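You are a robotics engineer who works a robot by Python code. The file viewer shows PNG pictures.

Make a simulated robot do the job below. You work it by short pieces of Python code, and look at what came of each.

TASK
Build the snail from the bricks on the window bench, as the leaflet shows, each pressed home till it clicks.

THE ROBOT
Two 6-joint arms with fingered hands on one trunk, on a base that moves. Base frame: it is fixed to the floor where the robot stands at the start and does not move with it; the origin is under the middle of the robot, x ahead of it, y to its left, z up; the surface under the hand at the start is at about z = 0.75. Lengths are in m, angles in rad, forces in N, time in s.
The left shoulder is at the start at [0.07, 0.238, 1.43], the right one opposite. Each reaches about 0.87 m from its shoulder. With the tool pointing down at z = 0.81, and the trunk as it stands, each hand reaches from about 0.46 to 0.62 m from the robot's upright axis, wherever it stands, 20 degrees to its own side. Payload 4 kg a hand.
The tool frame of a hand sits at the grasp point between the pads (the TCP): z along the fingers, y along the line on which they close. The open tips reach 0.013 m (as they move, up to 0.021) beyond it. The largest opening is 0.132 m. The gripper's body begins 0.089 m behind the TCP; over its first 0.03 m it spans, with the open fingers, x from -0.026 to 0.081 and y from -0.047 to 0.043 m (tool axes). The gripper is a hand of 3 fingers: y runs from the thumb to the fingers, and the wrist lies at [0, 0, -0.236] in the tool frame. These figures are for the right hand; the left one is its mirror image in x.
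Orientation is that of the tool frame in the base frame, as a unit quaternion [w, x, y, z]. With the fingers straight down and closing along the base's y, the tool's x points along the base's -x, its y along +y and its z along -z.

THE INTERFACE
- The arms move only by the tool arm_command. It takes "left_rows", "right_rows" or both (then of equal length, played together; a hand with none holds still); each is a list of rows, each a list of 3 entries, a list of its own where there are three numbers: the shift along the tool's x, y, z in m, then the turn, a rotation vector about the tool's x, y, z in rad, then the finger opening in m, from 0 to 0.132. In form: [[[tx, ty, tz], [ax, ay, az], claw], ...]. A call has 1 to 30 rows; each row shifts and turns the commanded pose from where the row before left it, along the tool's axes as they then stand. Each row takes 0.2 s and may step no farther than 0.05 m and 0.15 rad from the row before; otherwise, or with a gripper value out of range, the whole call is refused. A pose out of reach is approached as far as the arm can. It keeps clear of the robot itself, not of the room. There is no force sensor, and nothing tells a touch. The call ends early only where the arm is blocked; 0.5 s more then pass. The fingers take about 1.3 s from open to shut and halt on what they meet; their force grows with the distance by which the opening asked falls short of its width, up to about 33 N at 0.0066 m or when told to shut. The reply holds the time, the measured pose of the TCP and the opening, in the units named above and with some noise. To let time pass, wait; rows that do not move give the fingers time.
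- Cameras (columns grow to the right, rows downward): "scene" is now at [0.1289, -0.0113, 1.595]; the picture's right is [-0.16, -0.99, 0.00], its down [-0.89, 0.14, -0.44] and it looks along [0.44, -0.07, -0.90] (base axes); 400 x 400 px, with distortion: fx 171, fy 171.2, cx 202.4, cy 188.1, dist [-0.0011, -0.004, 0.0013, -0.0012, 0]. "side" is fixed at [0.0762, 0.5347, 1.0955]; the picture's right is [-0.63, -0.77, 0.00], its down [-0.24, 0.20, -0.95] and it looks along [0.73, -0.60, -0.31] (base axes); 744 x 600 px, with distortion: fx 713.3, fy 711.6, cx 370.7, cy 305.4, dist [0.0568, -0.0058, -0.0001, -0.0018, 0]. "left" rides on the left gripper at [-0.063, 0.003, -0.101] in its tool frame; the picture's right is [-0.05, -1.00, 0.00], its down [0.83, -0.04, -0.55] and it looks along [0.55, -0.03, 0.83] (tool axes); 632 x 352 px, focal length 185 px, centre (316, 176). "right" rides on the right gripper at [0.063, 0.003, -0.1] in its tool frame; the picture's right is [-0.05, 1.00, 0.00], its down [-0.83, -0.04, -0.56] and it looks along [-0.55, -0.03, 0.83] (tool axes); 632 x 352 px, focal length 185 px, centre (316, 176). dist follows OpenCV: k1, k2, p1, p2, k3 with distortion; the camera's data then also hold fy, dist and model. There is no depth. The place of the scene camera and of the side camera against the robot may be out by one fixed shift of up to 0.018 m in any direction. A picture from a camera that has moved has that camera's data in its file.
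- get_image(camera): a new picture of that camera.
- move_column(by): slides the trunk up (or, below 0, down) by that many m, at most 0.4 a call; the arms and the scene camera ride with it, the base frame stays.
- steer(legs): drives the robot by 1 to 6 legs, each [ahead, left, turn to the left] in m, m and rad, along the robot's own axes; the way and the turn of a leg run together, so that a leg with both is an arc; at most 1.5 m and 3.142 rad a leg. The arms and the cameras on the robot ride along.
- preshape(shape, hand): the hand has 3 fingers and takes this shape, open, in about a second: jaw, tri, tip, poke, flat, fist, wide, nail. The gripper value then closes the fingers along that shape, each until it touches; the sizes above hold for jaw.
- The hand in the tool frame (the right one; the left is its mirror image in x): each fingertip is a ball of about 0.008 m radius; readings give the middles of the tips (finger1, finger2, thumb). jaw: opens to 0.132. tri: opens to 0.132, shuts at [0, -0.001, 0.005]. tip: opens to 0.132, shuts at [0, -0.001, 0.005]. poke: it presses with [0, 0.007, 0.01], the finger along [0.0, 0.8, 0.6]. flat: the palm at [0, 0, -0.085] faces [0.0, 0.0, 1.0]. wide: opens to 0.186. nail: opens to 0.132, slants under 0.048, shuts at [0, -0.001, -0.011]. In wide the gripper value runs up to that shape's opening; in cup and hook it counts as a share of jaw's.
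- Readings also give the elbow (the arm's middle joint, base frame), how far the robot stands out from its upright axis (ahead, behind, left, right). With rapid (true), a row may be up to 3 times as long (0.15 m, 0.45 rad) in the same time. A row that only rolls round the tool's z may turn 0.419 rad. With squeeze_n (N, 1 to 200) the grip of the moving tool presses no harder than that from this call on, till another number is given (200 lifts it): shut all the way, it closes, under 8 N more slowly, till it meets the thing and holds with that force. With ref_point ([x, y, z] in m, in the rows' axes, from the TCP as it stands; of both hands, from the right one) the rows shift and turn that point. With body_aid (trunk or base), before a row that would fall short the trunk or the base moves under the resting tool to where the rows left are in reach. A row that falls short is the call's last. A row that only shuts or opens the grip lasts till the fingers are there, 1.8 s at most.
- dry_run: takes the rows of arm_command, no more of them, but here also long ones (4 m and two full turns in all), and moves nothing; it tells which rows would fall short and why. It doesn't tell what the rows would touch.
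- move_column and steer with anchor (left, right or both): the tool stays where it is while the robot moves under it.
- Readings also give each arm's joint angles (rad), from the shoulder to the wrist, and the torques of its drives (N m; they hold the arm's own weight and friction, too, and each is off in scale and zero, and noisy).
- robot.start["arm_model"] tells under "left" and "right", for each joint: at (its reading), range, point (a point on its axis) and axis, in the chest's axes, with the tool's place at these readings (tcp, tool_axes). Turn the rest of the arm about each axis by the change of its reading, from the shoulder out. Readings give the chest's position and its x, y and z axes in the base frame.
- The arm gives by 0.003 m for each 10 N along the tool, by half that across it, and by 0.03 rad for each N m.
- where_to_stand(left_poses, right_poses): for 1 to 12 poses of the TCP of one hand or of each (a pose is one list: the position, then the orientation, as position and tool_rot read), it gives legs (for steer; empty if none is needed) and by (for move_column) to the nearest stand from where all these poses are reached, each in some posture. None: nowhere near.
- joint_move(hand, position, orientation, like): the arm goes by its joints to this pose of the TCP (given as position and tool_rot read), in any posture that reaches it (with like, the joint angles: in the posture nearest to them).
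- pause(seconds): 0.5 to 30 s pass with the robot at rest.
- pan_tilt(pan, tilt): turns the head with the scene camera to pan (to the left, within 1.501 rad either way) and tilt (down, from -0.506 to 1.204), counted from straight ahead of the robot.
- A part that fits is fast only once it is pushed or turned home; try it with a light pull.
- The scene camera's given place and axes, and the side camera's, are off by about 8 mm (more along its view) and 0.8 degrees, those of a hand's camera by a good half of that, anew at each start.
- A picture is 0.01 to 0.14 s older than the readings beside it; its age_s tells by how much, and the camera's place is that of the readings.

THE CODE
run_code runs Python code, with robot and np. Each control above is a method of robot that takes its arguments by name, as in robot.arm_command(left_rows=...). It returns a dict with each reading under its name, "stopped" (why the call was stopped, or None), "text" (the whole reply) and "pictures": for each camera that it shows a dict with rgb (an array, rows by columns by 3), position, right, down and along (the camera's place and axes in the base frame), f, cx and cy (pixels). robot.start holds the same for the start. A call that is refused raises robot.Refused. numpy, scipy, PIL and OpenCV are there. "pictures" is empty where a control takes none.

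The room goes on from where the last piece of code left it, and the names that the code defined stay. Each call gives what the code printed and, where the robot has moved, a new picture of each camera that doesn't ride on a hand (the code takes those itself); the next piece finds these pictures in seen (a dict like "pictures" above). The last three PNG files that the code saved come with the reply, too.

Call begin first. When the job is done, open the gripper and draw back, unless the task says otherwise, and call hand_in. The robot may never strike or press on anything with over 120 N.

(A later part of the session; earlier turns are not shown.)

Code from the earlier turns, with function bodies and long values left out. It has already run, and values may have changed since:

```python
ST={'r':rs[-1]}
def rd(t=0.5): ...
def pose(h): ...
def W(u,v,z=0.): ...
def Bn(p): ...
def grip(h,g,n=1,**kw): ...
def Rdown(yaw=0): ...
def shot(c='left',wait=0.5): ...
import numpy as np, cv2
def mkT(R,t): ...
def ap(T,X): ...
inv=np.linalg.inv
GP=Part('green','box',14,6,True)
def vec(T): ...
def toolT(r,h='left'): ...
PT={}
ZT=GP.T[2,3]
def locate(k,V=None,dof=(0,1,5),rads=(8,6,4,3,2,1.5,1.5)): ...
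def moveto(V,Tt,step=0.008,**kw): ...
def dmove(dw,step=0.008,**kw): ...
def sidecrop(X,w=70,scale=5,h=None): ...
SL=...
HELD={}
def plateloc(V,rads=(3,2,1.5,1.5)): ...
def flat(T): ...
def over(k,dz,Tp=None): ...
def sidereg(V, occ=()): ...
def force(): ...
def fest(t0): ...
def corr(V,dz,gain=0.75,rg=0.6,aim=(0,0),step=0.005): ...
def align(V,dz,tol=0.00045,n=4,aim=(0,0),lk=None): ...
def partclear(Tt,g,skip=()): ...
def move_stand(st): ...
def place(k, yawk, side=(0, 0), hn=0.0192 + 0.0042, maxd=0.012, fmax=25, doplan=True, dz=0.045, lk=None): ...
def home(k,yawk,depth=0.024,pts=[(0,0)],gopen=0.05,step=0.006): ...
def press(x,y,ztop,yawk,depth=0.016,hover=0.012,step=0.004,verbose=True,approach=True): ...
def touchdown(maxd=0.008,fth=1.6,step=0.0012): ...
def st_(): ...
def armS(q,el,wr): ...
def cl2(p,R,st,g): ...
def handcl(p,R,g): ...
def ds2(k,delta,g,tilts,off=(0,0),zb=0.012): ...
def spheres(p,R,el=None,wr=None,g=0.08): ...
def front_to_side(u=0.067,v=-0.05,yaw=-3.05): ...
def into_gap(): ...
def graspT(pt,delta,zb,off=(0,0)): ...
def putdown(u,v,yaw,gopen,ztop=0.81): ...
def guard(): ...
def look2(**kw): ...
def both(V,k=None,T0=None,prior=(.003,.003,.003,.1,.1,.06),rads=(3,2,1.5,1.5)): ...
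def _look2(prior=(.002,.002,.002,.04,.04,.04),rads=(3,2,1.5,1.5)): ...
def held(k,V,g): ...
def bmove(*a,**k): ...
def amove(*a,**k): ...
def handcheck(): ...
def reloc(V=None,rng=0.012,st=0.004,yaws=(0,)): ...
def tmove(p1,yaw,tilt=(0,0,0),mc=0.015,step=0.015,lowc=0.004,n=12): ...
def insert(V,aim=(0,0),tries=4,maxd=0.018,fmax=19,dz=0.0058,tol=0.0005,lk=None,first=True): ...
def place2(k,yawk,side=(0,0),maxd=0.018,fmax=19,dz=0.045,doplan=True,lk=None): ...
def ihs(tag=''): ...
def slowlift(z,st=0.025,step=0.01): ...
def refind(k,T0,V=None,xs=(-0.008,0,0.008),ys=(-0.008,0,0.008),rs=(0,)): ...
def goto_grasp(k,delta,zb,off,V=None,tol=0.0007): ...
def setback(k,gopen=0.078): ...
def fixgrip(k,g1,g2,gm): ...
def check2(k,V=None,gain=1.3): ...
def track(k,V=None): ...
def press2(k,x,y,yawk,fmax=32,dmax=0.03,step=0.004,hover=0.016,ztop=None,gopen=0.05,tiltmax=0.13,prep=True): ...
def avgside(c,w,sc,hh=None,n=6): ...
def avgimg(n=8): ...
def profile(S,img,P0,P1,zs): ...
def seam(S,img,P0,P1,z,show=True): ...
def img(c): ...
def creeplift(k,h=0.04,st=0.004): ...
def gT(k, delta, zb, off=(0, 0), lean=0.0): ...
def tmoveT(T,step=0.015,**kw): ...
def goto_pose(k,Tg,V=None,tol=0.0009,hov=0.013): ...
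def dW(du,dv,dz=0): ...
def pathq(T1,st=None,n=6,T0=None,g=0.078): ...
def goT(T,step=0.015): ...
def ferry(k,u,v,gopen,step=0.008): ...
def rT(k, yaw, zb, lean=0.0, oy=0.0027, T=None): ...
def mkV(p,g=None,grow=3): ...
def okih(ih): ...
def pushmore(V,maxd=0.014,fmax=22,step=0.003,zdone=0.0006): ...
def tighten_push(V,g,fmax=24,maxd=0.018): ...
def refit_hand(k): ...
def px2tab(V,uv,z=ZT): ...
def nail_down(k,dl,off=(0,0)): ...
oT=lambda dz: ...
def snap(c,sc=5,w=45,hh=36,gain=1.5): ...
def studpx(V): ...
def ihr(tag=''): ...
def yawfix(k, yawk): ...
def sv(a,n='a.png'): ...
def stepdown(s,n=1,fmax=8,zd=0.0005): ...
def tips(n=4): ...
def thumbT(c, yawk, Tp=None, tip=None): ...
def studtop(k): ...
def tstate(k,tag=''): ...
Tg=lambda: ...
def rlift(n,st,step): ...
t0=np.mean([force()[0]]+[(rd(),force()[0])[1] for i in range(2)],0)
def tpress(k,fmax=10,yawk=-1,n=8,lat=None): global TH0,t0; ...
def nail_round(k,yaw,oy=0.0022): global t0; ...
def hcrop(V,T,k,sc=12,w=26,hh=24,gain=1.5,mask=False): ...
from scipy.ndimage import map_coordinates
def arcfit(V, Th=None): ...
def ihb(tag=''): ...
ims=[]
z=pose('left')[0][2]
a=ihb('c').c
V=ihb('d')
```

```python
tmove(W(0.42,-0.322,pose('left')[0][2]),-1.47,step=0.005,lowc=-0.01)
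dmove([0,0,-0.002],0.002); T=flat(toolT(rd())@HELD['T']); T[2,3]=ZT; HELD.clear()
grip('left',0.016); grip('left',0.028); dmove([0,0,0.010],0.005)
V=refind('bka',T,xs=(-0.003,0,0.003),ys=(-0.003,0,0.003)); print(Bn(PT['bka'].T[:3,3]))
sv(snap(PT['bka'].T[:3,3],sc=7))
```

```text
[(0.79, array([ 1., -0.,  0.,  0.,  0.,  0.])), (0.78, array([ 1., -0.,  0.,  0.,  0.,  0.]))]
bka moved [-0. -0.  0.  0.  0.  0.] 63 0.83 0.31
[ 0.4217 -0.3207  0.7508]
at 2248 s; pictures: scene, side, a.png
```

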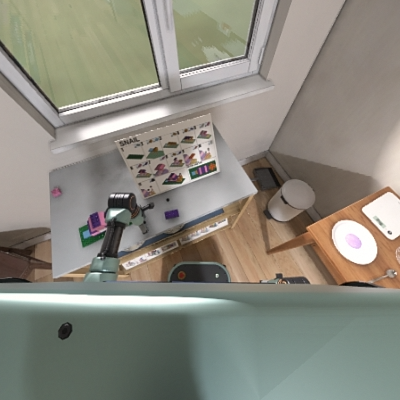

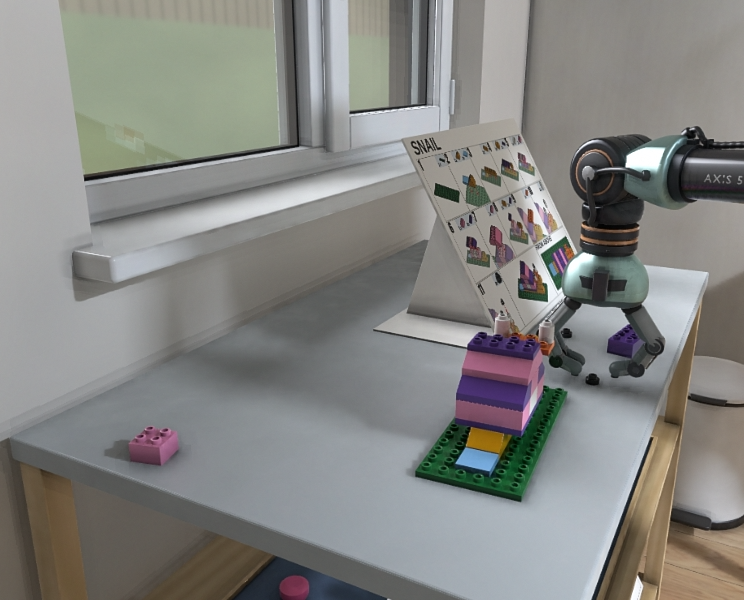

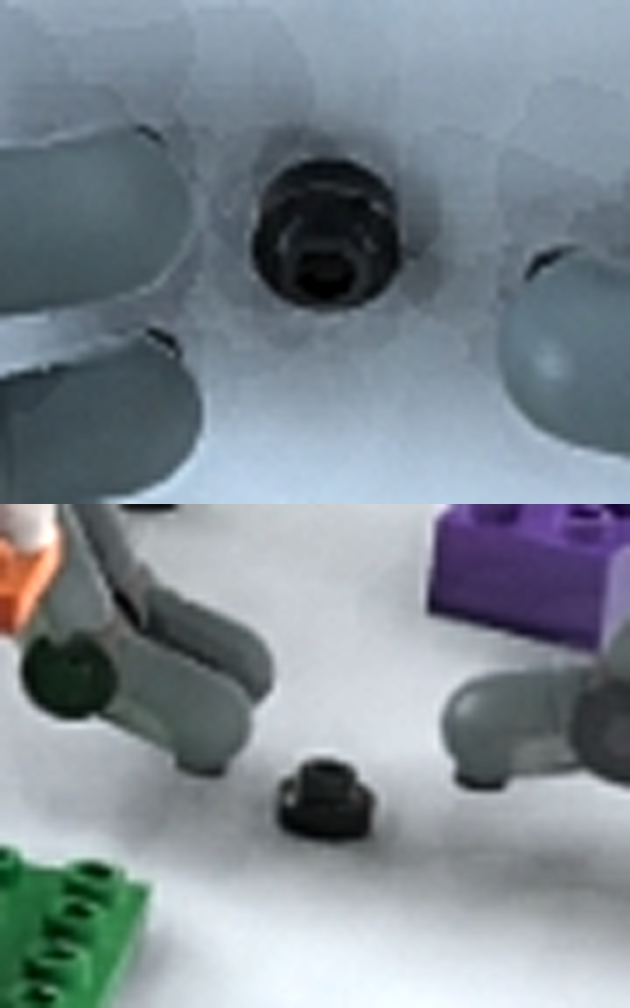

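```python
def nail_round(k,yaw,oy=0.0024,Ft=2.0):
    global t0
    Tn=lambda z:rT(k,yaw,z-0.0048,oy=oy)
    V=locate(k,rads=(4,3,2,1.5,1.5)); moveto(V,Tn(0.004),step=0.004); V=locate(k,rads=(3,2,1.5,1.5)); t0=np.mean([(rd(),force()[0])[1] for i in range(3)],0)
    moveto(V,Tn(-0.0008),step=0.003); V=locate(k,rads=(3,2,1.5,1.5)); e=(inv(V.tool)@PT[k].T)[:3,3]; dmove(V.tool[:3,:3]@[e[0]+0.6*(-0.0035-e[2])*-1*0+0.0,e[1]-oy,0])
    for i in range(9):
        rd(); F=fest(t0); z=(pose('left')[0][2]-ZT)*1000; print('  (%.1f F %.1f)'%(z,F),end='')
        if F>Ft or z<-6: break
        dmove([0,0,-0.0008])
    V=locate(k,rads=(3,2,1.5,1.5)); print(' in tool',((inv(V.tool)@PT[k].T)[:3,3]*1000).round(1),'tilt',V.tool[:2,2].round(3)); return V
def both_crop(V,k):
    s=np.clip(sidecrop(PT[k].T[:3,3]+[0,0,0.006],22,9,16)*1.4,0,255).astype(np.uint8); return np.vstack([V.c,s])
V=nail_round('bka',-1.47); st_(); Tpre=PT['bka'].T.copy()
grip('left',0.016,squeeze_n=200); st_()
grip('left',0.002,squeeze_n=3); st_(); st_()
V=mkV(shot(),0.007); held('bka',V,0.007); print(HELD['T'][:3,3]*1000)
ims=[both_crop(ihb('0'),'bka')]
dmove([0,0,0.006],0.003); ims.append(both_crop(ihb('up'),'bka'))
sv(np.hstack(ims))
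```

```text
bka moved [-0. -0.  0.  0.  0.  0.] 63 0.79 0.31
bka moved [-0.6  0.   0.   0.   0.   0. ] 66 0.7 0.35
bka moved [0.7 0.5 0.  0.  0.  0. ] 62 0.71 0.45
  (-0.9 F 0.6)  (-2.0 F -0.0)  (-2.4 F -0.2)  (-3.4 F 1.7)  (-3.5 F 0.9)  (-3.3 F 4.8)bka moved [-0.3  0.9  0.   0.   0.   0. ] 74 0.8 0.42
 in tool [ 0.2  2.4 -3.5] tilt [0.006 0.001]
  w 0.0284 F 3.9 z -3.4 [[21.7, -11.0], [22.7, -11.1], [-22.7, -12.5]]
  w 0.0168 F 2.9 z -3.7 [[17.6, -10.7], [17.2, -10.8], [-18.0, -12.2]]
  w 0.0069 F 4.4 z -3.7 [[9.8, -11.0], [11.1, -10.7], [-13.7, -11.8]]
  w 0.0069 F 3.6 z -3.7 [[9.8, -11.0], [11.1, -10.7], [-13.7, -11.8]]
[ 0.5517  2.9823 -3.539 ]
0 2263.9 z 0.0 (array([ 0.88, -1.32]), 0.16, 25) 0.0069
up 2265.1 z 3.5 (array([ 0.7 , -1.16]), 0.15, 19) 0.0062
at 2265 s; pictures: scene, side, a.png
```

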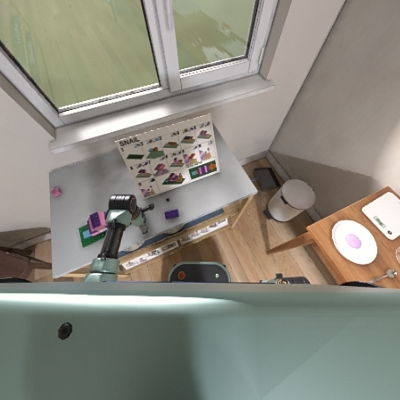

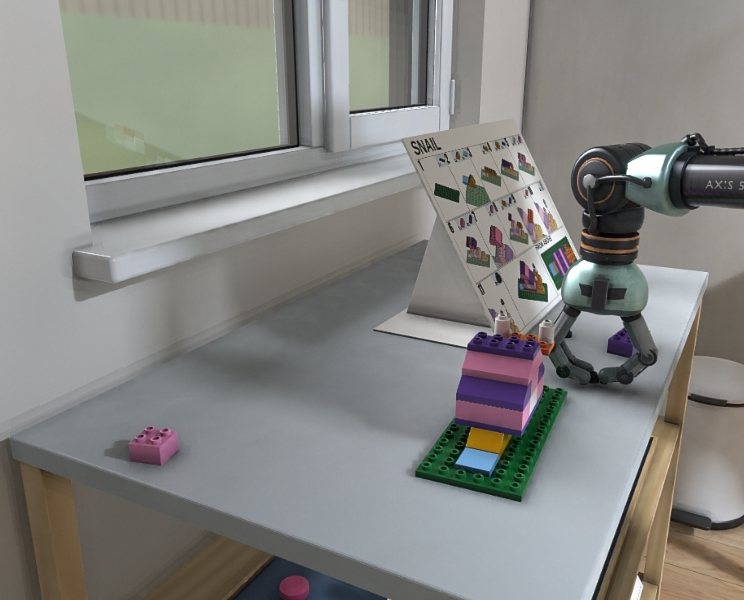

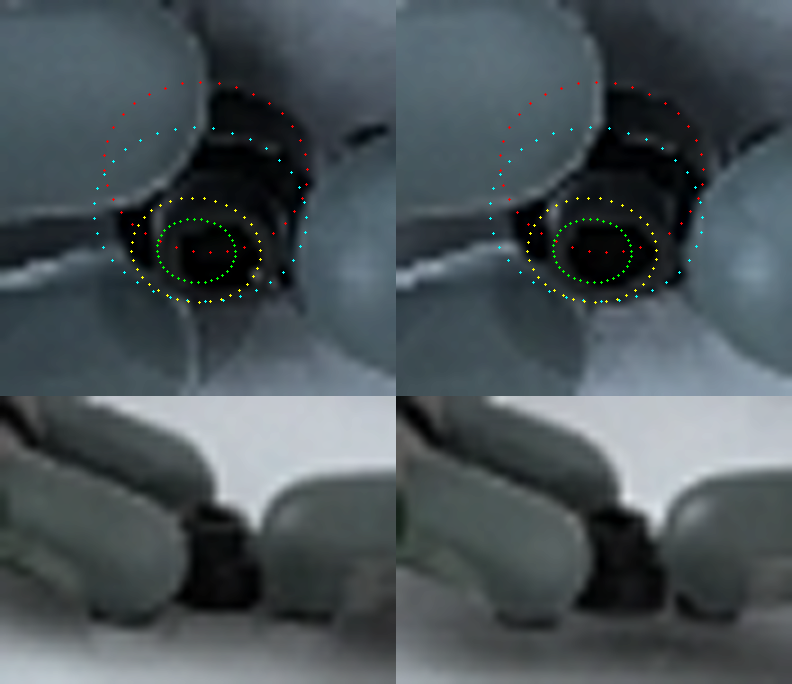

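```python
HELD['T'][:3,3]=[0.0009,0.0019,-0.0035]; HELD['T0']=HELD['T'].copy()
dmove([0,0,0.003],0.003); ims=[both_crop(ihb('up'),'bka')]
dmove(dW(-0.025,0),0.008); ihb('m1'); dmove(dW(0.025,0),0.008); ims.append(both_crop(ihb('m2'),'bka'))
dmove(dW(0,-0.025),0.008); ihb('m3'); dmove(dW(0,0.025),0.008); ims.append(both_crop(ihb('m4'),'bka'))
rd(4); ims.append(both_crop(ihb('w'),'bka'))
sv(np.hstack(ims))
```

```text
up 2266.1 z 7.7 (array([ 0.25, -0.03]), 0.07, 20) 0.0062
m1 2267.7 z 7.9 (array([ 0.12, -0.31]), 0.16, 18) 0.0062
m2 2269.4 z 6.6 (array([ 0.09, -0.36]), 0.14, 19) 0.0062
m3 2271.4 z 6.8 (array([ 0.12, -0.48]), 0.14, 20) 0.0062
m4 2273.2 z 6.9 (array([ 0.11, -0.42]), 0.13, 19) 0.0062
w 2277.7 z 6.9 (array([ 0.18, -0.3 ]), 0.08, 19) 0.0059
at 2278 s; pictures: scene, side, a.png
```

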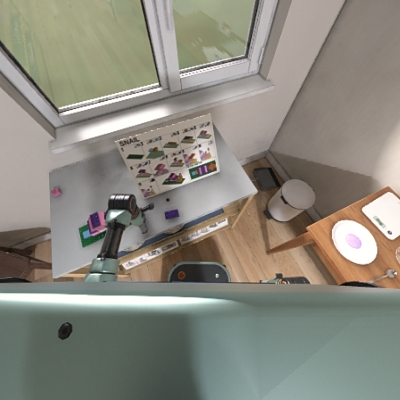

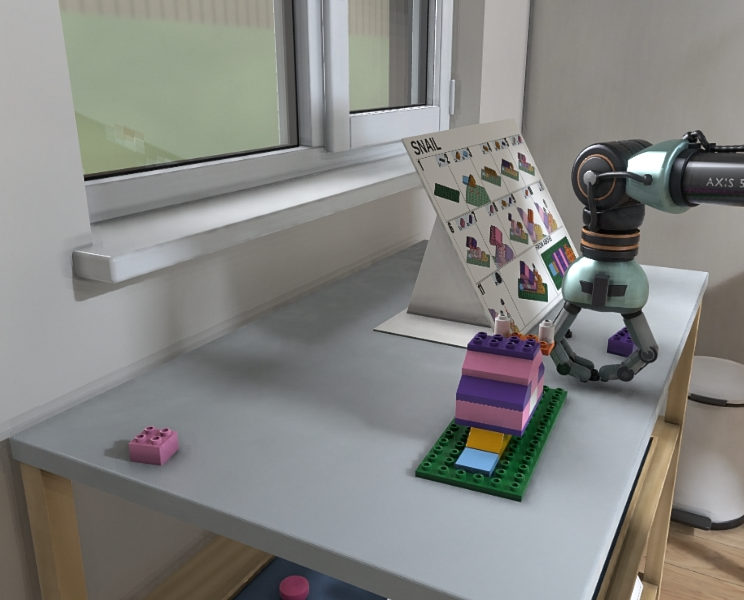

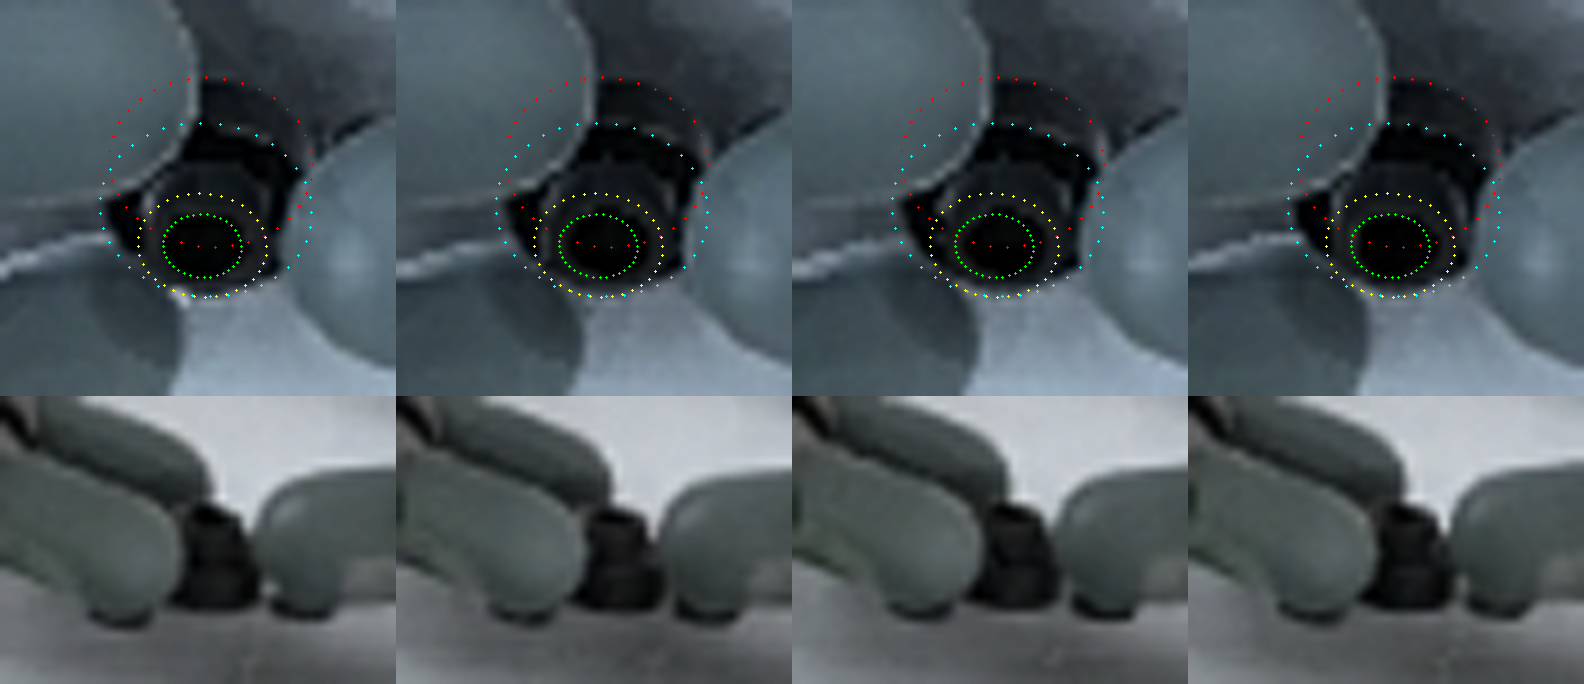

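```python
HELD['T'][:3,3]=[0.0010,0.00155,-0.0035]; HELD['T0']=HELD['T'].copy()
SL['bka'],SL['bkb']=SL['bkb'].copy(),SL['bka'].copy(); print(SL['bka'][:3,3],SL['bkb'][:3,3])
z=pose('left')[0][2]
for zz in (z,0.80,0.86): print(partclear(mkT(Rdown(-1.47),W(0.49,-0.318,zz+0.012)),0.03), handcl(W(0.49,-0.318,zz),Rdown(-1.47),0.03).min())
tmove(W(0.49,-0.318,z),-1.47,step=0.007,lowc=-0.01); V=ihb('f'); ims=[both_crop(V,'bka')]
for i in range(4):
    dmove([0,0,0.025],0.007); V=ihb('up')
    if i%2: ims.append(both_crop(V,'bka'))
    if V.arc[0][0]<-0.7 or ST['r']['left_grip_width']<0.004: print('SAG'); break
sv(np.hstack(ims))
```

```text
[0.088  0.024  0.0896] [ 0.088  -0.024   0.0896]
(0.0373, 'y3') 0.017037104299459566
(0.0335, 'y3') 0.03529684929937802
(0.0601, 'wra') 0.06288924788797785
f 2280.9 z 8.1 (array([-0.02, -0.01]), 0.11, 16) 0.0059
up 2282.5 z 30.8 (array([ 0.04, -0.  ]), 0.09, 87) 0.0059
up 2284.2 z 56.6 (array([ 0.08, -0.38]), 0.07, 125) 0.0065
up 2285.9 z 80.7 (array([ 0.08, -0.38]), 0.07, 145) 0.0065
up 2287.7 z 107.0 (array([-1.92,  1.48]), 0.51, 57) 0.0065
SAG
at 2288 s; pictures: scene, side, a.png
```

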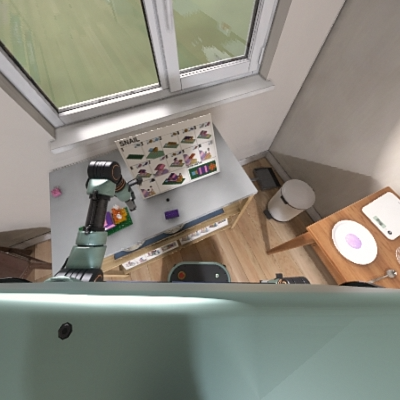

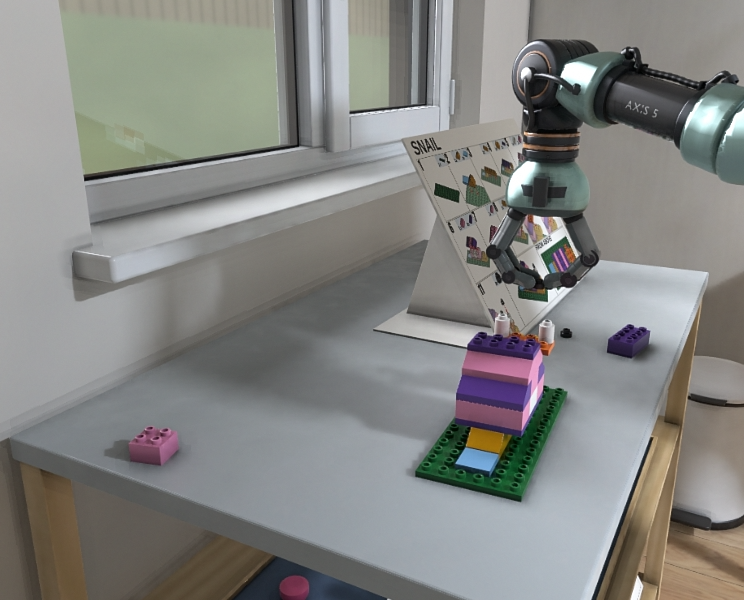

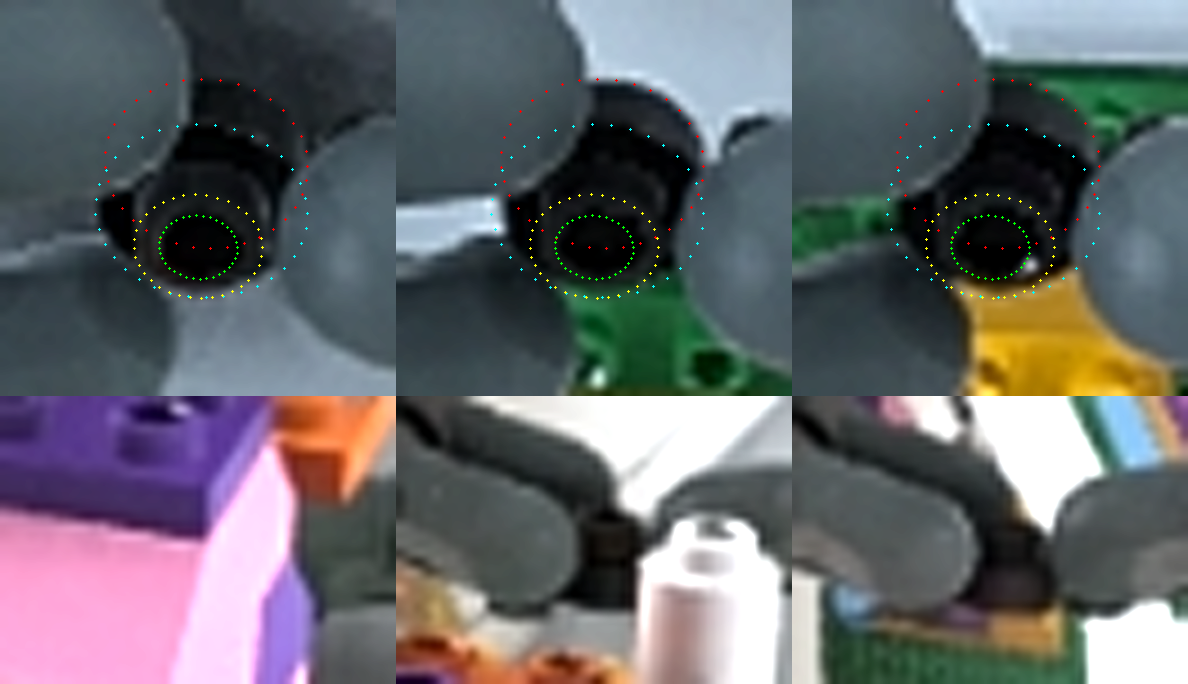

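```python
HELD['T'][:3,3]=[0.0010,0.0012,-0.0035]; HELD['T0']=HELD['T'].copy()
def lookb(show=False):
    V=mkV(shot(),HELD['g']); k=HELD['k']; pt=PT[k]; pt.T=V.tool@HELD['T']
    Tp,info=plateloc(V,(4,3,2,1.5,1.5)); V.Tp=Tp; GP.T=flat(Tp); assert info['inl']>0.6
    V.err=vec(inv(Tp@SL[k])@pt.T); V.arc=arcfit(V); print('  ',k,(V.err*1000).round(1),info['inl'],V.arc,ST['r']['left_grip_width']); return V
def showb(V,sc=12):
    k=HELD['k']; a=hcrop(V,PT[k].T,k,sc=sc,w=28,hh=26,gain=1.3); S=sidereg(V,[(PT[k],PT[k].T)]); b=hcrop(S,PT[k].T,k,sc=sc,w=36,hh=26,gain=1.2); return np.hstack([a,b])
V=lookb(); yawfix('bka',-1)
T=over('bka',0.016); print(Bn(T[:3,3])); tmoveT(T,step=0.006,lowc=-0.01); V=lookb()
corr(V,0.011); V=lookb(); sv(showb(V))
```

```text
bka [  75.1  -21.4   16.4    2.9   -0.8 2671.8] 0.87 (array([-1.61,  0.66]), 0.85, 57) 0.0065
yaw left [-0.006  0.002  0.   ]
[ 0.5029 -0.2416  0.8529]
   bka [ 1.1 -0.7 15.8  0.9  6.6 -3. ] 0.86 (array([-2.02,  2.32]), 0.43, 93) 0.0065
   bka [ 0.3 -0.5 11.   1.3  6.6 -3.4] 0.85 (array([-0.43,  0.15]), 0.47, 61) 0.0065
at 2294 s; pictures: scene, side, a.png
```

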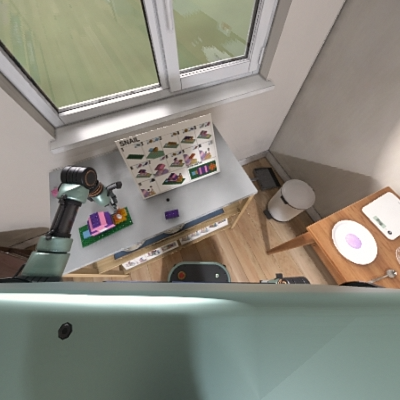

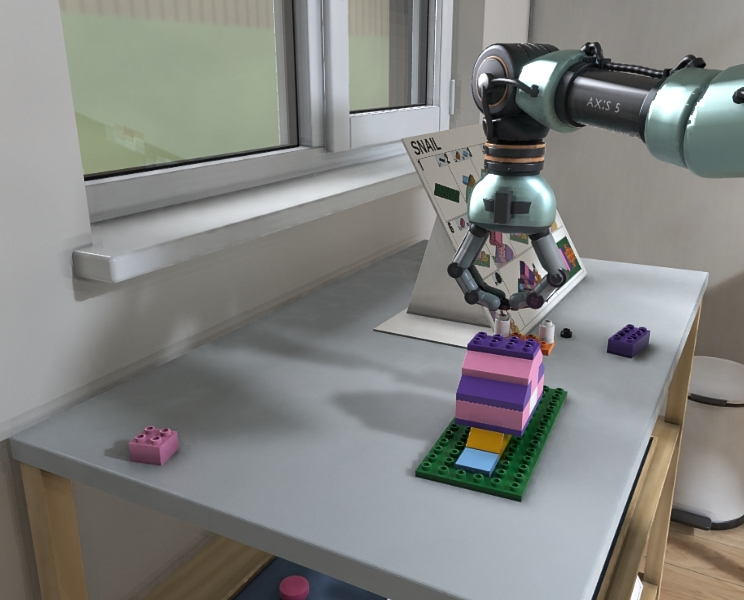

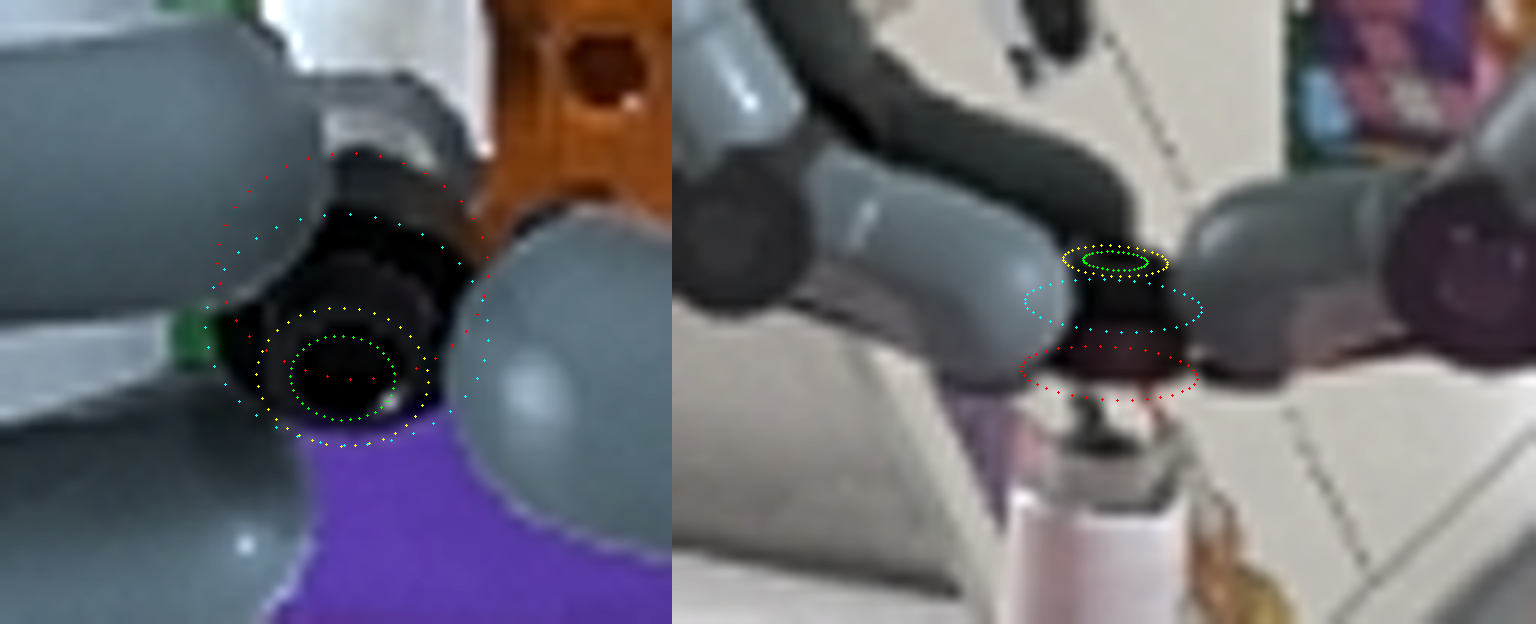

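```python
def drawround(im,X,T,h,x0,y0,sc,cols=((255,0,0),(0,255,255),(255,255,0),(0,255,0)),n=48):
    a=np.linspace(0,2*np.pi,n,endpoint=False)
    for (r,z),col_ in zip(((0.0078,0),(0.0078,h),(0.0046,h+0.0042),(0.0028,h+0.0042)),cols):
        for q in X.pj(ap(T,np.c_[r*np.cos(a),r*np.sin(a),np.full(n,z)])): cv2.circle(im,(int(round((q[0]-x0+.5)*sc)),int(round((q[1]-y0+.5)*sc))),1,col_,-1)
def showb(V,sc=16,avg=6):
    k=HELD['k']; kw='wra' if SL[k][1,3]>0 else 'wrb'; PT[k].T=V.tool@HELD['T']; S=sidereg(V,[(PT[k],PT[k].T)]); out=[]
    for X,rgb,g in ((V,V.p['rgb'],1.4),(S,avgimg(avg) if avg else S.p['rgb'],1.25)):
        u,v=X.pj(ap(V.Tp@SL[k],np.array([[0,0,0.006]])))[0].round().astype(int); x0,y0=u-22,v-24
        im=np.clip(cv2.resize(rgb[y0:y0+48,x0:x0+44].astype(np.float32),None,fx=sc,fy=sc,interpolation=cv2.INTER_CUBIC)*g,0,255).astype(np.uint8)
        drawround(im,X,PT[k].T,0.0064,x0,y0,sc); drawround(im,X,V.Tp@SL[kw],0.0192,x0,y0,sc,cols=[(255,0,255)]*4); out.append(im)
    return np.hstack(out)
HELD['T'][:3,3]=[-0.00035,0.0012,-0.0050]; V=lookb(); sv(showb(V))
```

```text
bka [ 1.7 -0.5 12.5  1.1  6.9 -3.2] 0.85 (array([ 0.17, -1.14]), 0.88, 63) 0.0065
at 2294 s; pictures: scene, side, a.png
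```

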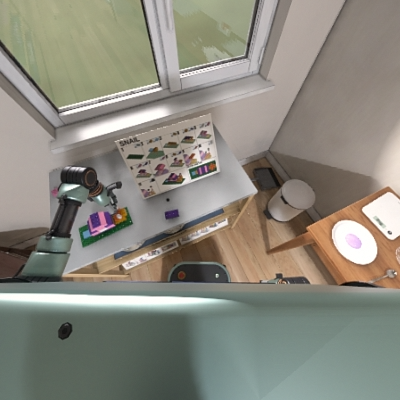

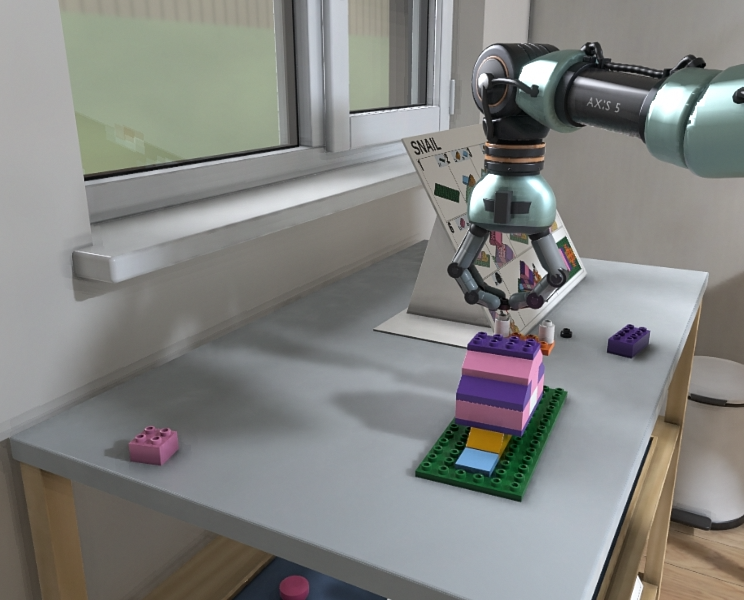

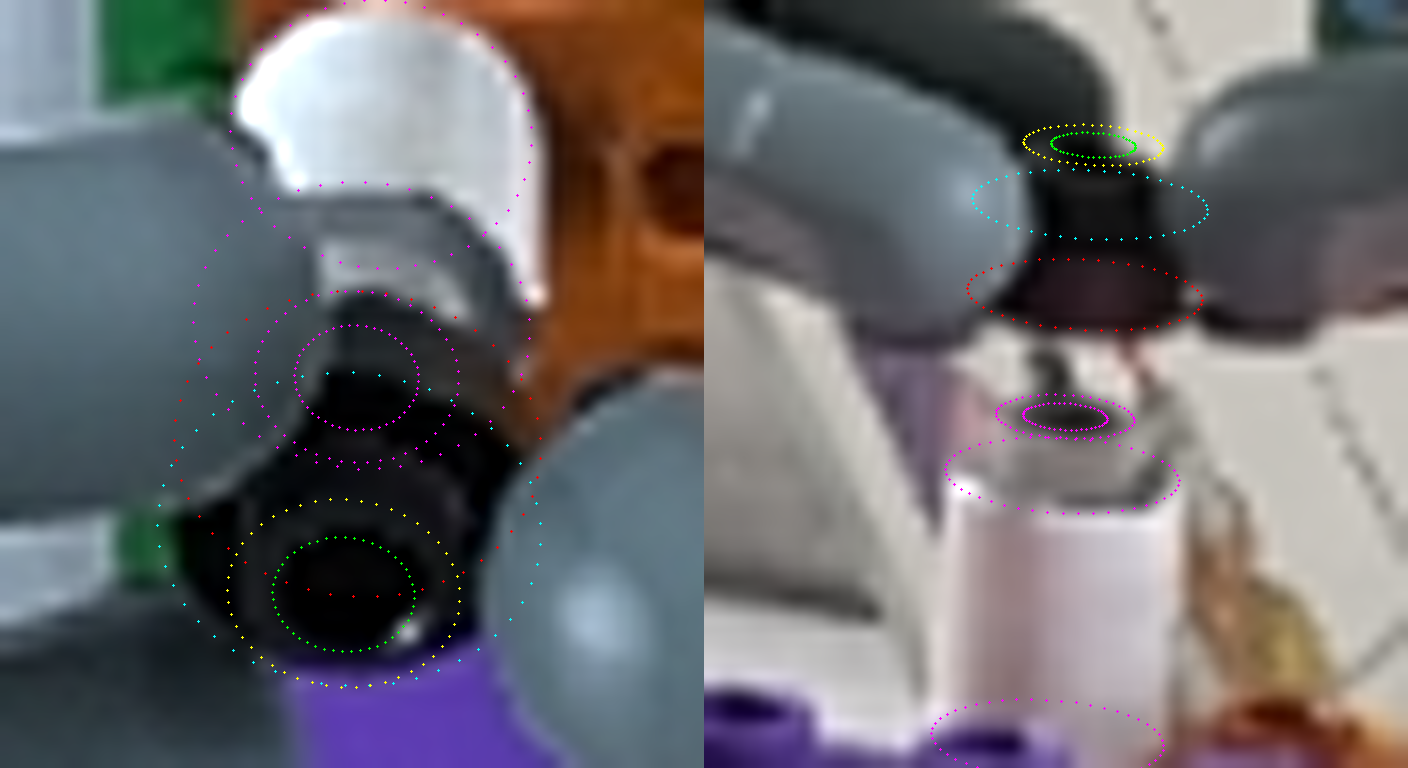

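```python
AIM=np.array([-0.0003,-0.0003])
V=align(V,0.0062,n=5,tol=0.0004,aim=AIM,lk=lookb); sv(showb(V))
```

```text
bka [-0.8  0.1  5.1  1.3  6.8 -3.1] 0.85 (array([ 0.99, -2.93]), 0.74, 71) 0.0066
   bka [ 0.   0.1  6.4 -3.5 -1.   5.9] 0.86 (array([ 0.95, -2.69]), 0.66, 62) 0.0066
   bka [-0.4 -0.3  6.7 -3.2 -1.   5.9] 0.86 (array([ 0.56, -2.21]), 0.77, 51) 0.0063
at 2297 s; pictures: scene, side, a.png
```

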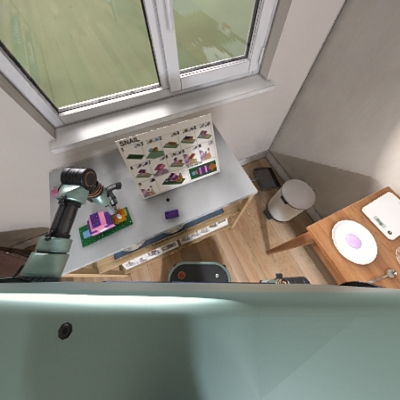

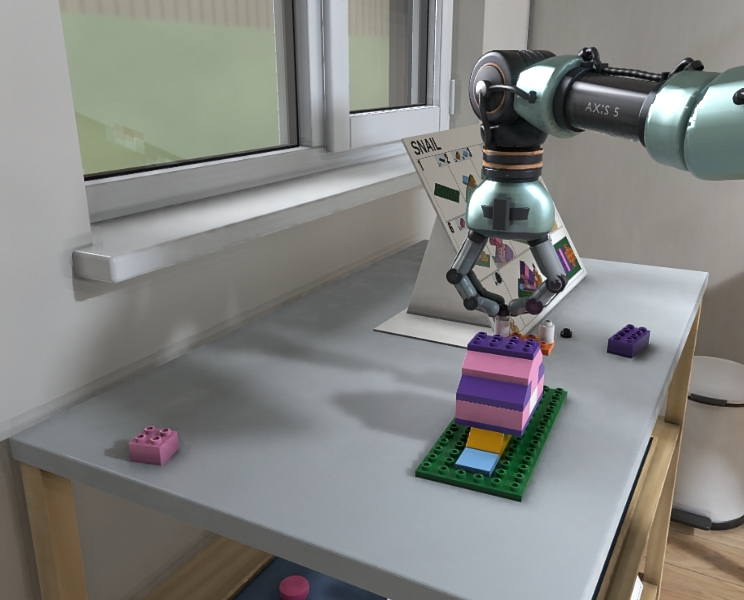

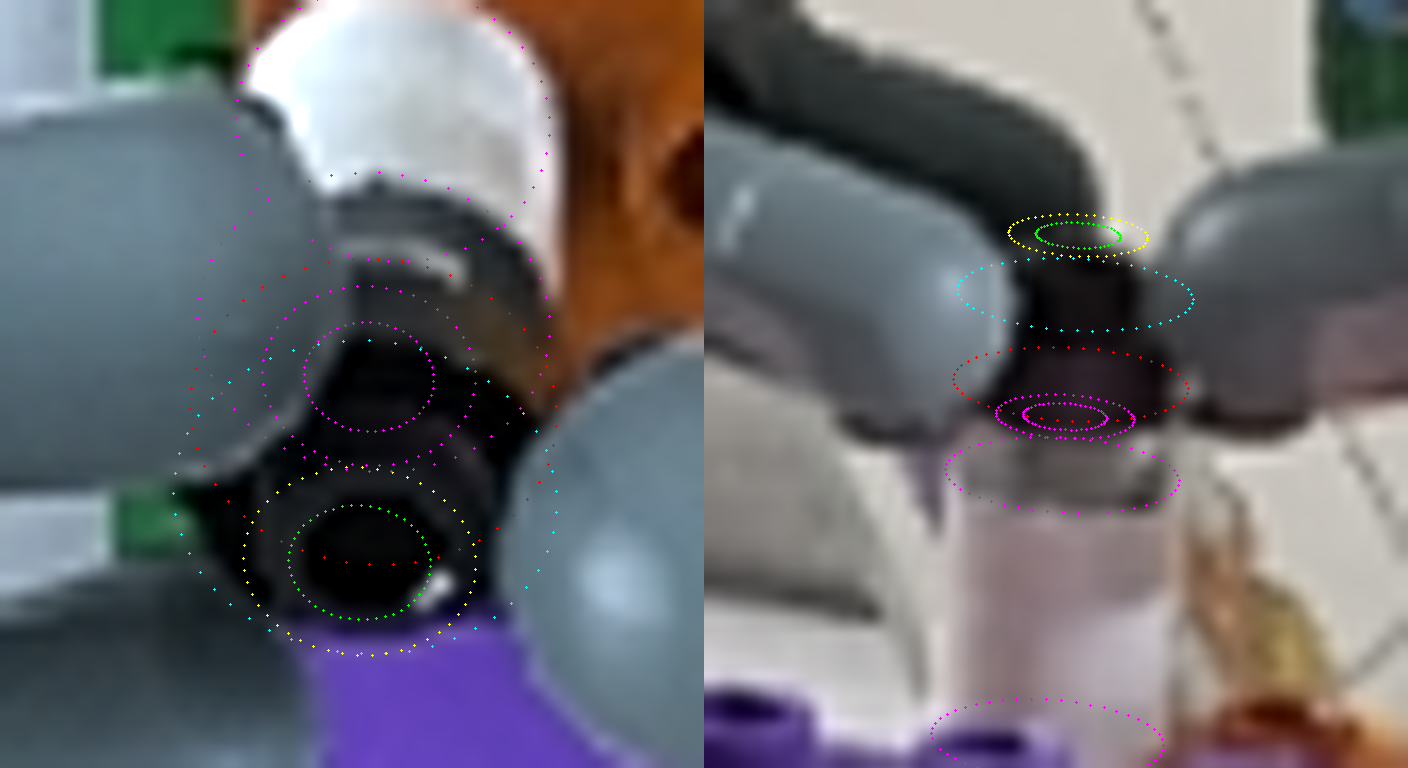

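```python
t0=np.mean([(rd(),force()[0])[1] for i in range(3)],0)
def downb(n,fmax,s=0.001,aim=None):
    V=None
    for i in range(n):
        l=np.zeros(2) if (V is None or aim is None or V.F>1.5) else np.clip((aim-V.err[:2])*0.5,-0.0004,0.0004)
        dmove(GP.T[:3,:3]@[l[0],l[1],-s],0.002); V=lookb(); V.F=fest(t0); print('      F %.1f'%V.F)
        if V.F>fmax or V.err[2]<0.0: break
    return V
V=downb(5,2.5,aim=AIM); sv(showb(V))
```

```text
bka [ 0.2 -1.2  5.2 -3.3 -0.9  5.9] 0.86 (array([-2.45,  1.5 ]), 0.2, 72) 0.0064
      F 1.0
   bka [ 0.2 -0.9  5.  -3.3 -1.1  5.6] 0.85 (array([-2.4 ,  1.16]), 0.18, 79) 0.0064
      F 0.3
   bka [ 0.5 -0.2  4.  -2.7 -0.4  5.5] 0.85 (array([-1.74,  0.42]), 0.09, 113) 0.0067
      F 1.9
   bka [ 0.5 -0.3  3.7 -2.  -0.6  5.3] 0.86 (array([-1.62,  0.43]), 0.07, 115) 0.0067
      F 4.3
at 2303 s; pictures: scene, side, a.png
```

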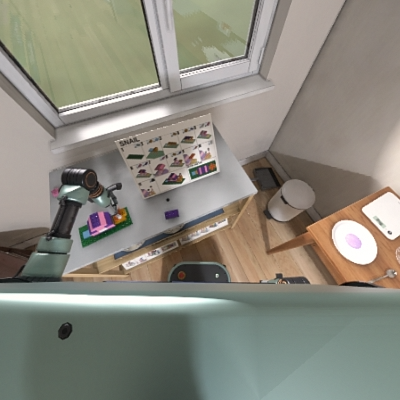

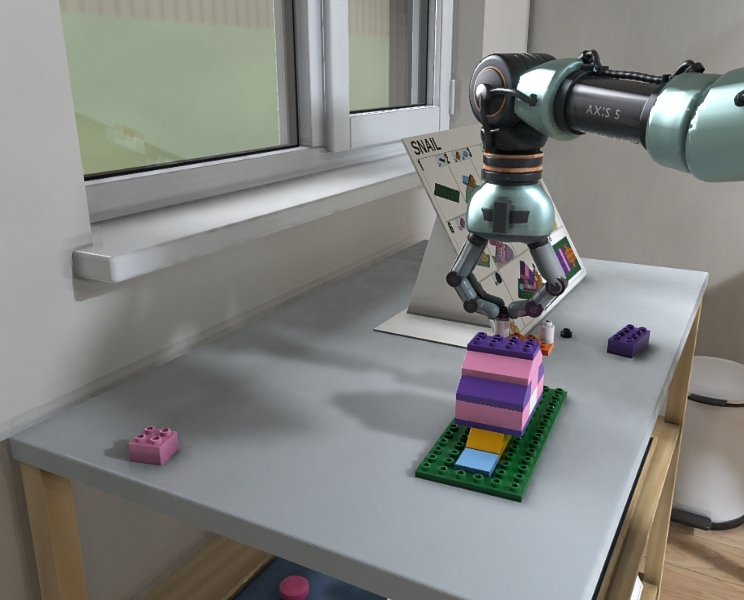

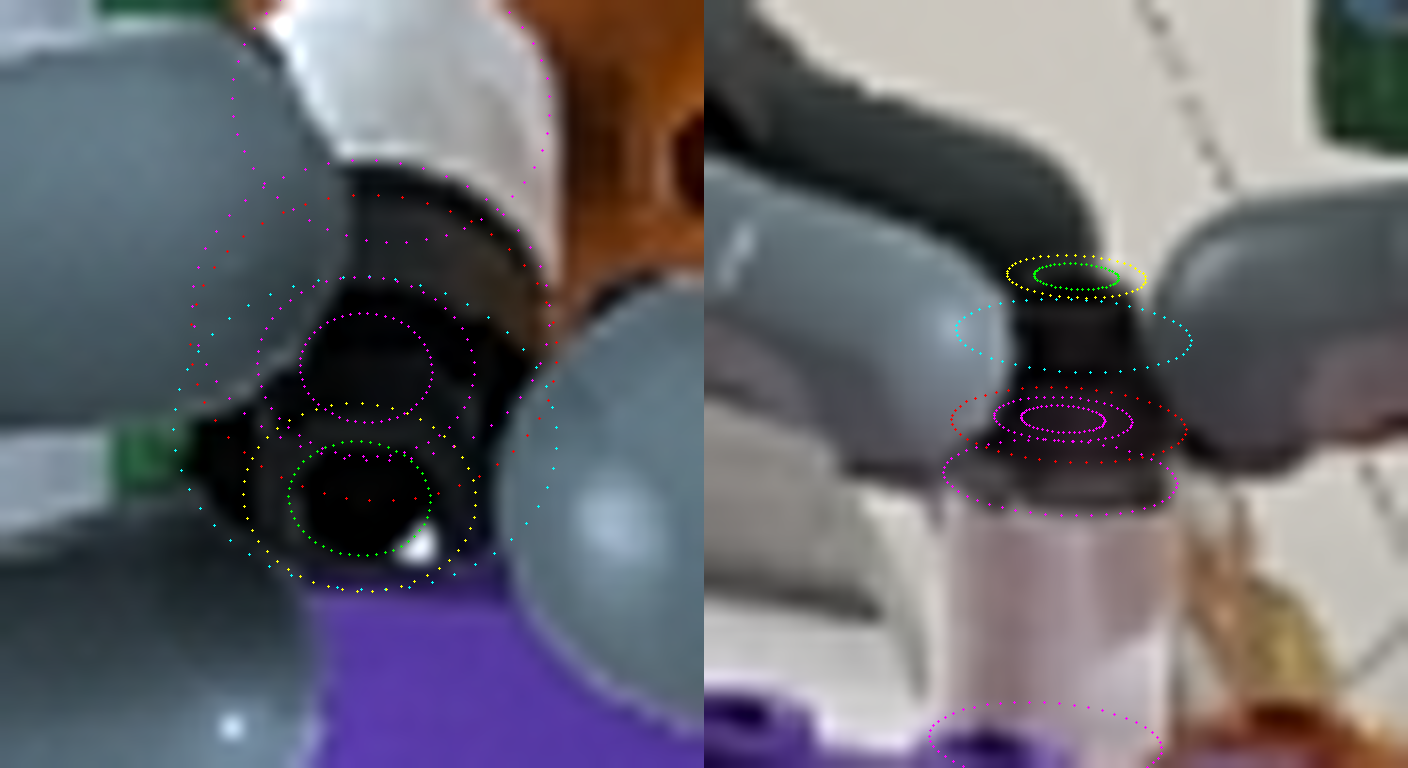

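```python
def gapprof(V,k,n=8):
    S=sidereg(V,[(PT[k],PT[k].T)]); rgb=avgimg(n); Ts=V.Tp@SL[k]; cam=ap(inv(Ts),np.array([SIDEPOS]))[0] if 'SIDEPOS' in globals() else ap(inv(Ts),np.array([[0.0762,0.5347,1.0955]]))[0]
    a0=np.arctan2(cam[1],cam[0]); zs=np.arange(-0.003,0.0125,0.0005); out=[]
    for z in zs:
        a=a0+np.linspace(-0.1,0.5,7); q=S.pj(ap(Ts,np.c_[0.0077*np.cos(a),0.0077*np.sin(a),np.full(7,z)]))
        out.append(map_coordinates(rgb.mean(2),[q[:,1],q[:,0]],order=3).mean())
    print(' '.join('%.1f:%d'%(z*1000,o) for z,o in zip(zs,out)))
gapprof(V,'bka')
dmove(GP.T[:3,:3]@[-0.0007,0,0],0.002); V=lookb(); print(fest(t0)); gapprof(V,'bka')
V=downb(2,6.5); gapprof(V,'bka'); sv(showb(V))
```

```text
-3.0:115 -2.5:116 -2.0:118 -1.5:120 -1.0:117 -0.5:106 0.0:81 0.5:55 1.0:44 1.5:49 2.0:54 2.5:49 3.0:40 3.5:32 4.0:26 4.5:25 5.0:26 5.5:27 6.0:26 6.5:26 7.0:25 7.5:25 8.0:24 8.5:21 9.0:15 9.5:9 10.0:7 10.5:10 11.0:15 11.5:16 12.0:15
   bka [ 0.4 -0.2  3.5 -2.1 -0.8  4.8] 0.86 (array([-1.59,  0.43]), 0.04, 126) 0.0065
3.8444361225986436
-3.0:113 -2.5:114 -2.0:116 -1.5:118 -1.0:117 -0.5:109 0.0:88 0.5:62 1.0:48 1.5:52 2.0:57 2.5:52 3.0:40 3.5:31 4.0:27 4.5:25 5.0:26 5.5:26 6.0:26 6.5:25 7.0:26 7.5:26 8.0:23 8.5:18 9.0:15 9.5:14 10.0:15 10.5:15 11.0:16 11.5:16 12.0:16
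   bka [ 0.3 -0.4  3.2 -2.4 -0.5  4.6] 0.85 (array([-1.34,  0.54]), 0.15, 116) 0.0066
      F 3.0
   bka [ 0.4 -0.3  1.9 -2.   0.1  4.7] 0.85 (array([-0.61,  0.2 ]), 0.07, 119) 0.0069
      F 4.6
-3.0:107 -2.5:108 -2.0:110 -1.5:112 -1.0:111 -0.5:103 0.0:82 0.5:54 1.0:38 1.5:40 2.0:45 2.5:41 3.0:32 3.5:26 4.0:26 4.5:27 5.0:28 5.5:27 6.0:27 6.5:26 7.0:26 7.5:25 8.0:19 8.5:13 9.0:9 9.5:11 10.0:15 10.5:17 11.0:18 11.5:17 12.0:18
at 2306 s; pictures: scene, side, a.png
```

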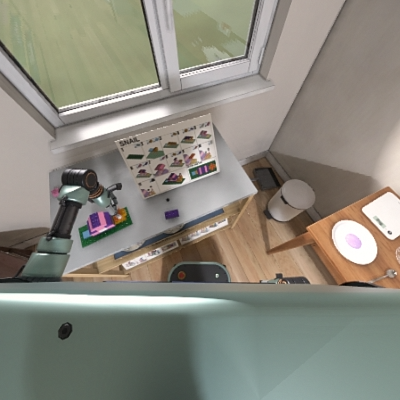

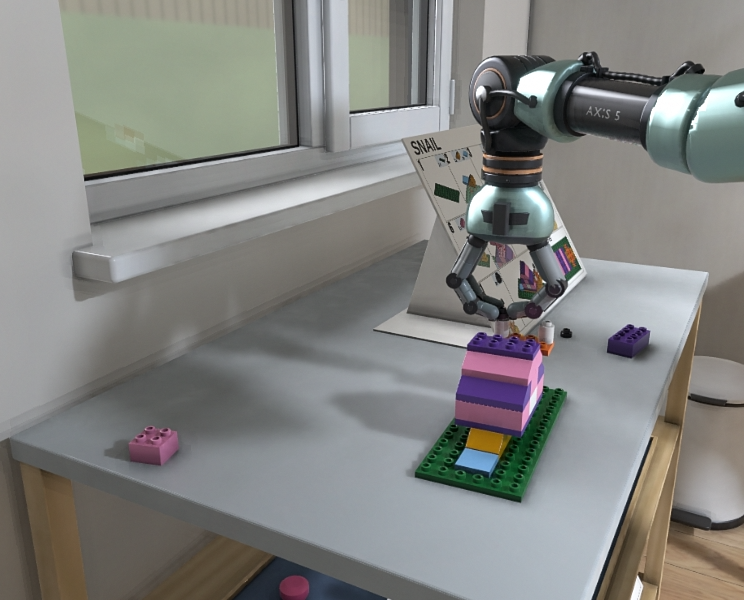

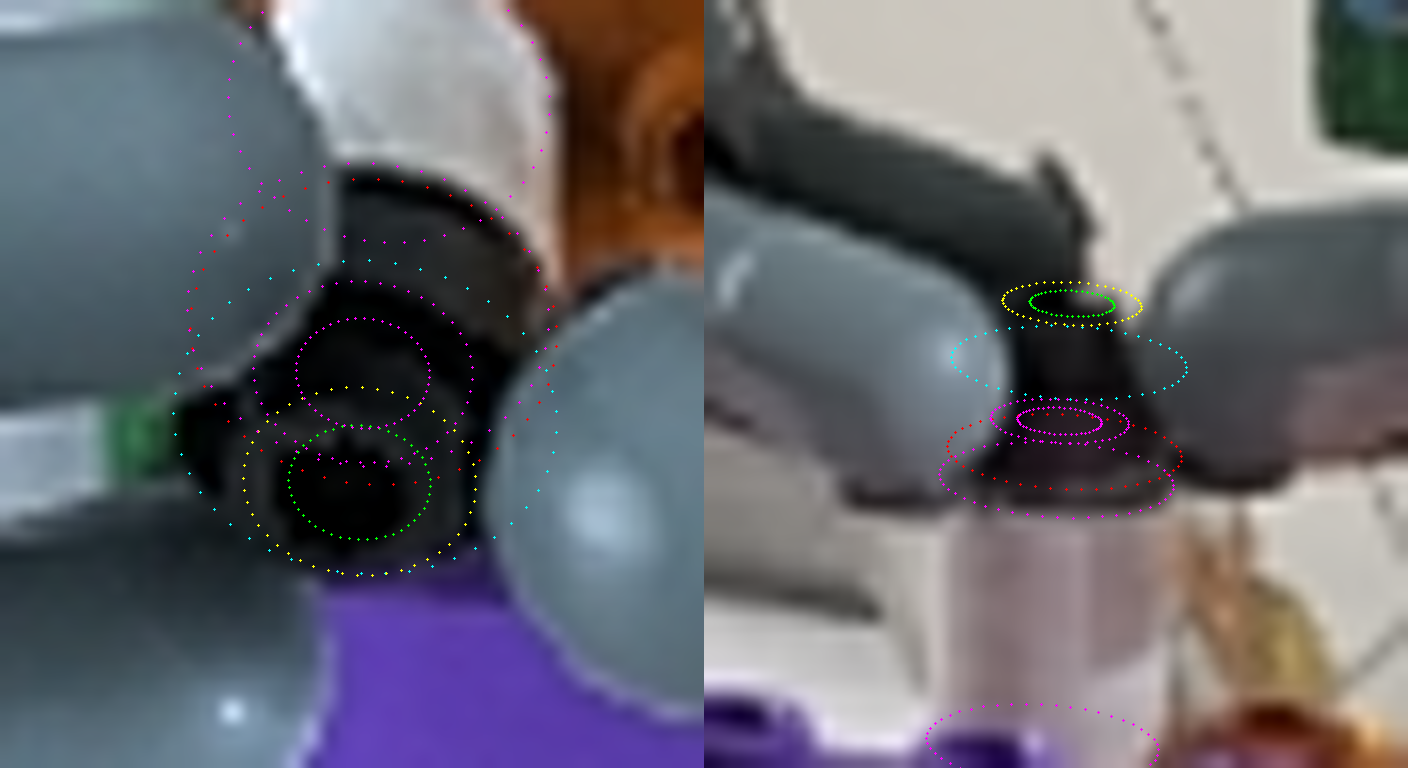

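```python
V=downb(2,7); gapprof(V,'bka'); sv(showb(V))
```

```text
bka [ 0.4 -0.3  0.8 -2.2 -0.2  4.8] 0.86 (array([-0.1 ,  0.42]), 0.1, 114) 0.0069
      F 4.5
   bka [ 0.5 -0.2  0.  -1.2 -0.5  4.6] 0.86 (array([0.51, 0.22]), 0.1, 101) 0.0066
      F 5.2
-3.0:106 -2.5:107 -2.0:109 -1.5:109 -1.0:108 -0.5:100 0.0:80 0.5:52 1.0:30 1.5:23 2.0:22 2.5:23 3.0:24 3.5:24 4.0:24 4.5:24 5.0:24 5.5:25 6.0:24 6.5:22 7.0:17 7.5:11 8.0:10 8.5:13 9.0:16 9.5:17 10.0:16 10.5:16 11.0:17 11.5:21 12.0:25
at 2307 s; pictures: scene, side, a.png
```

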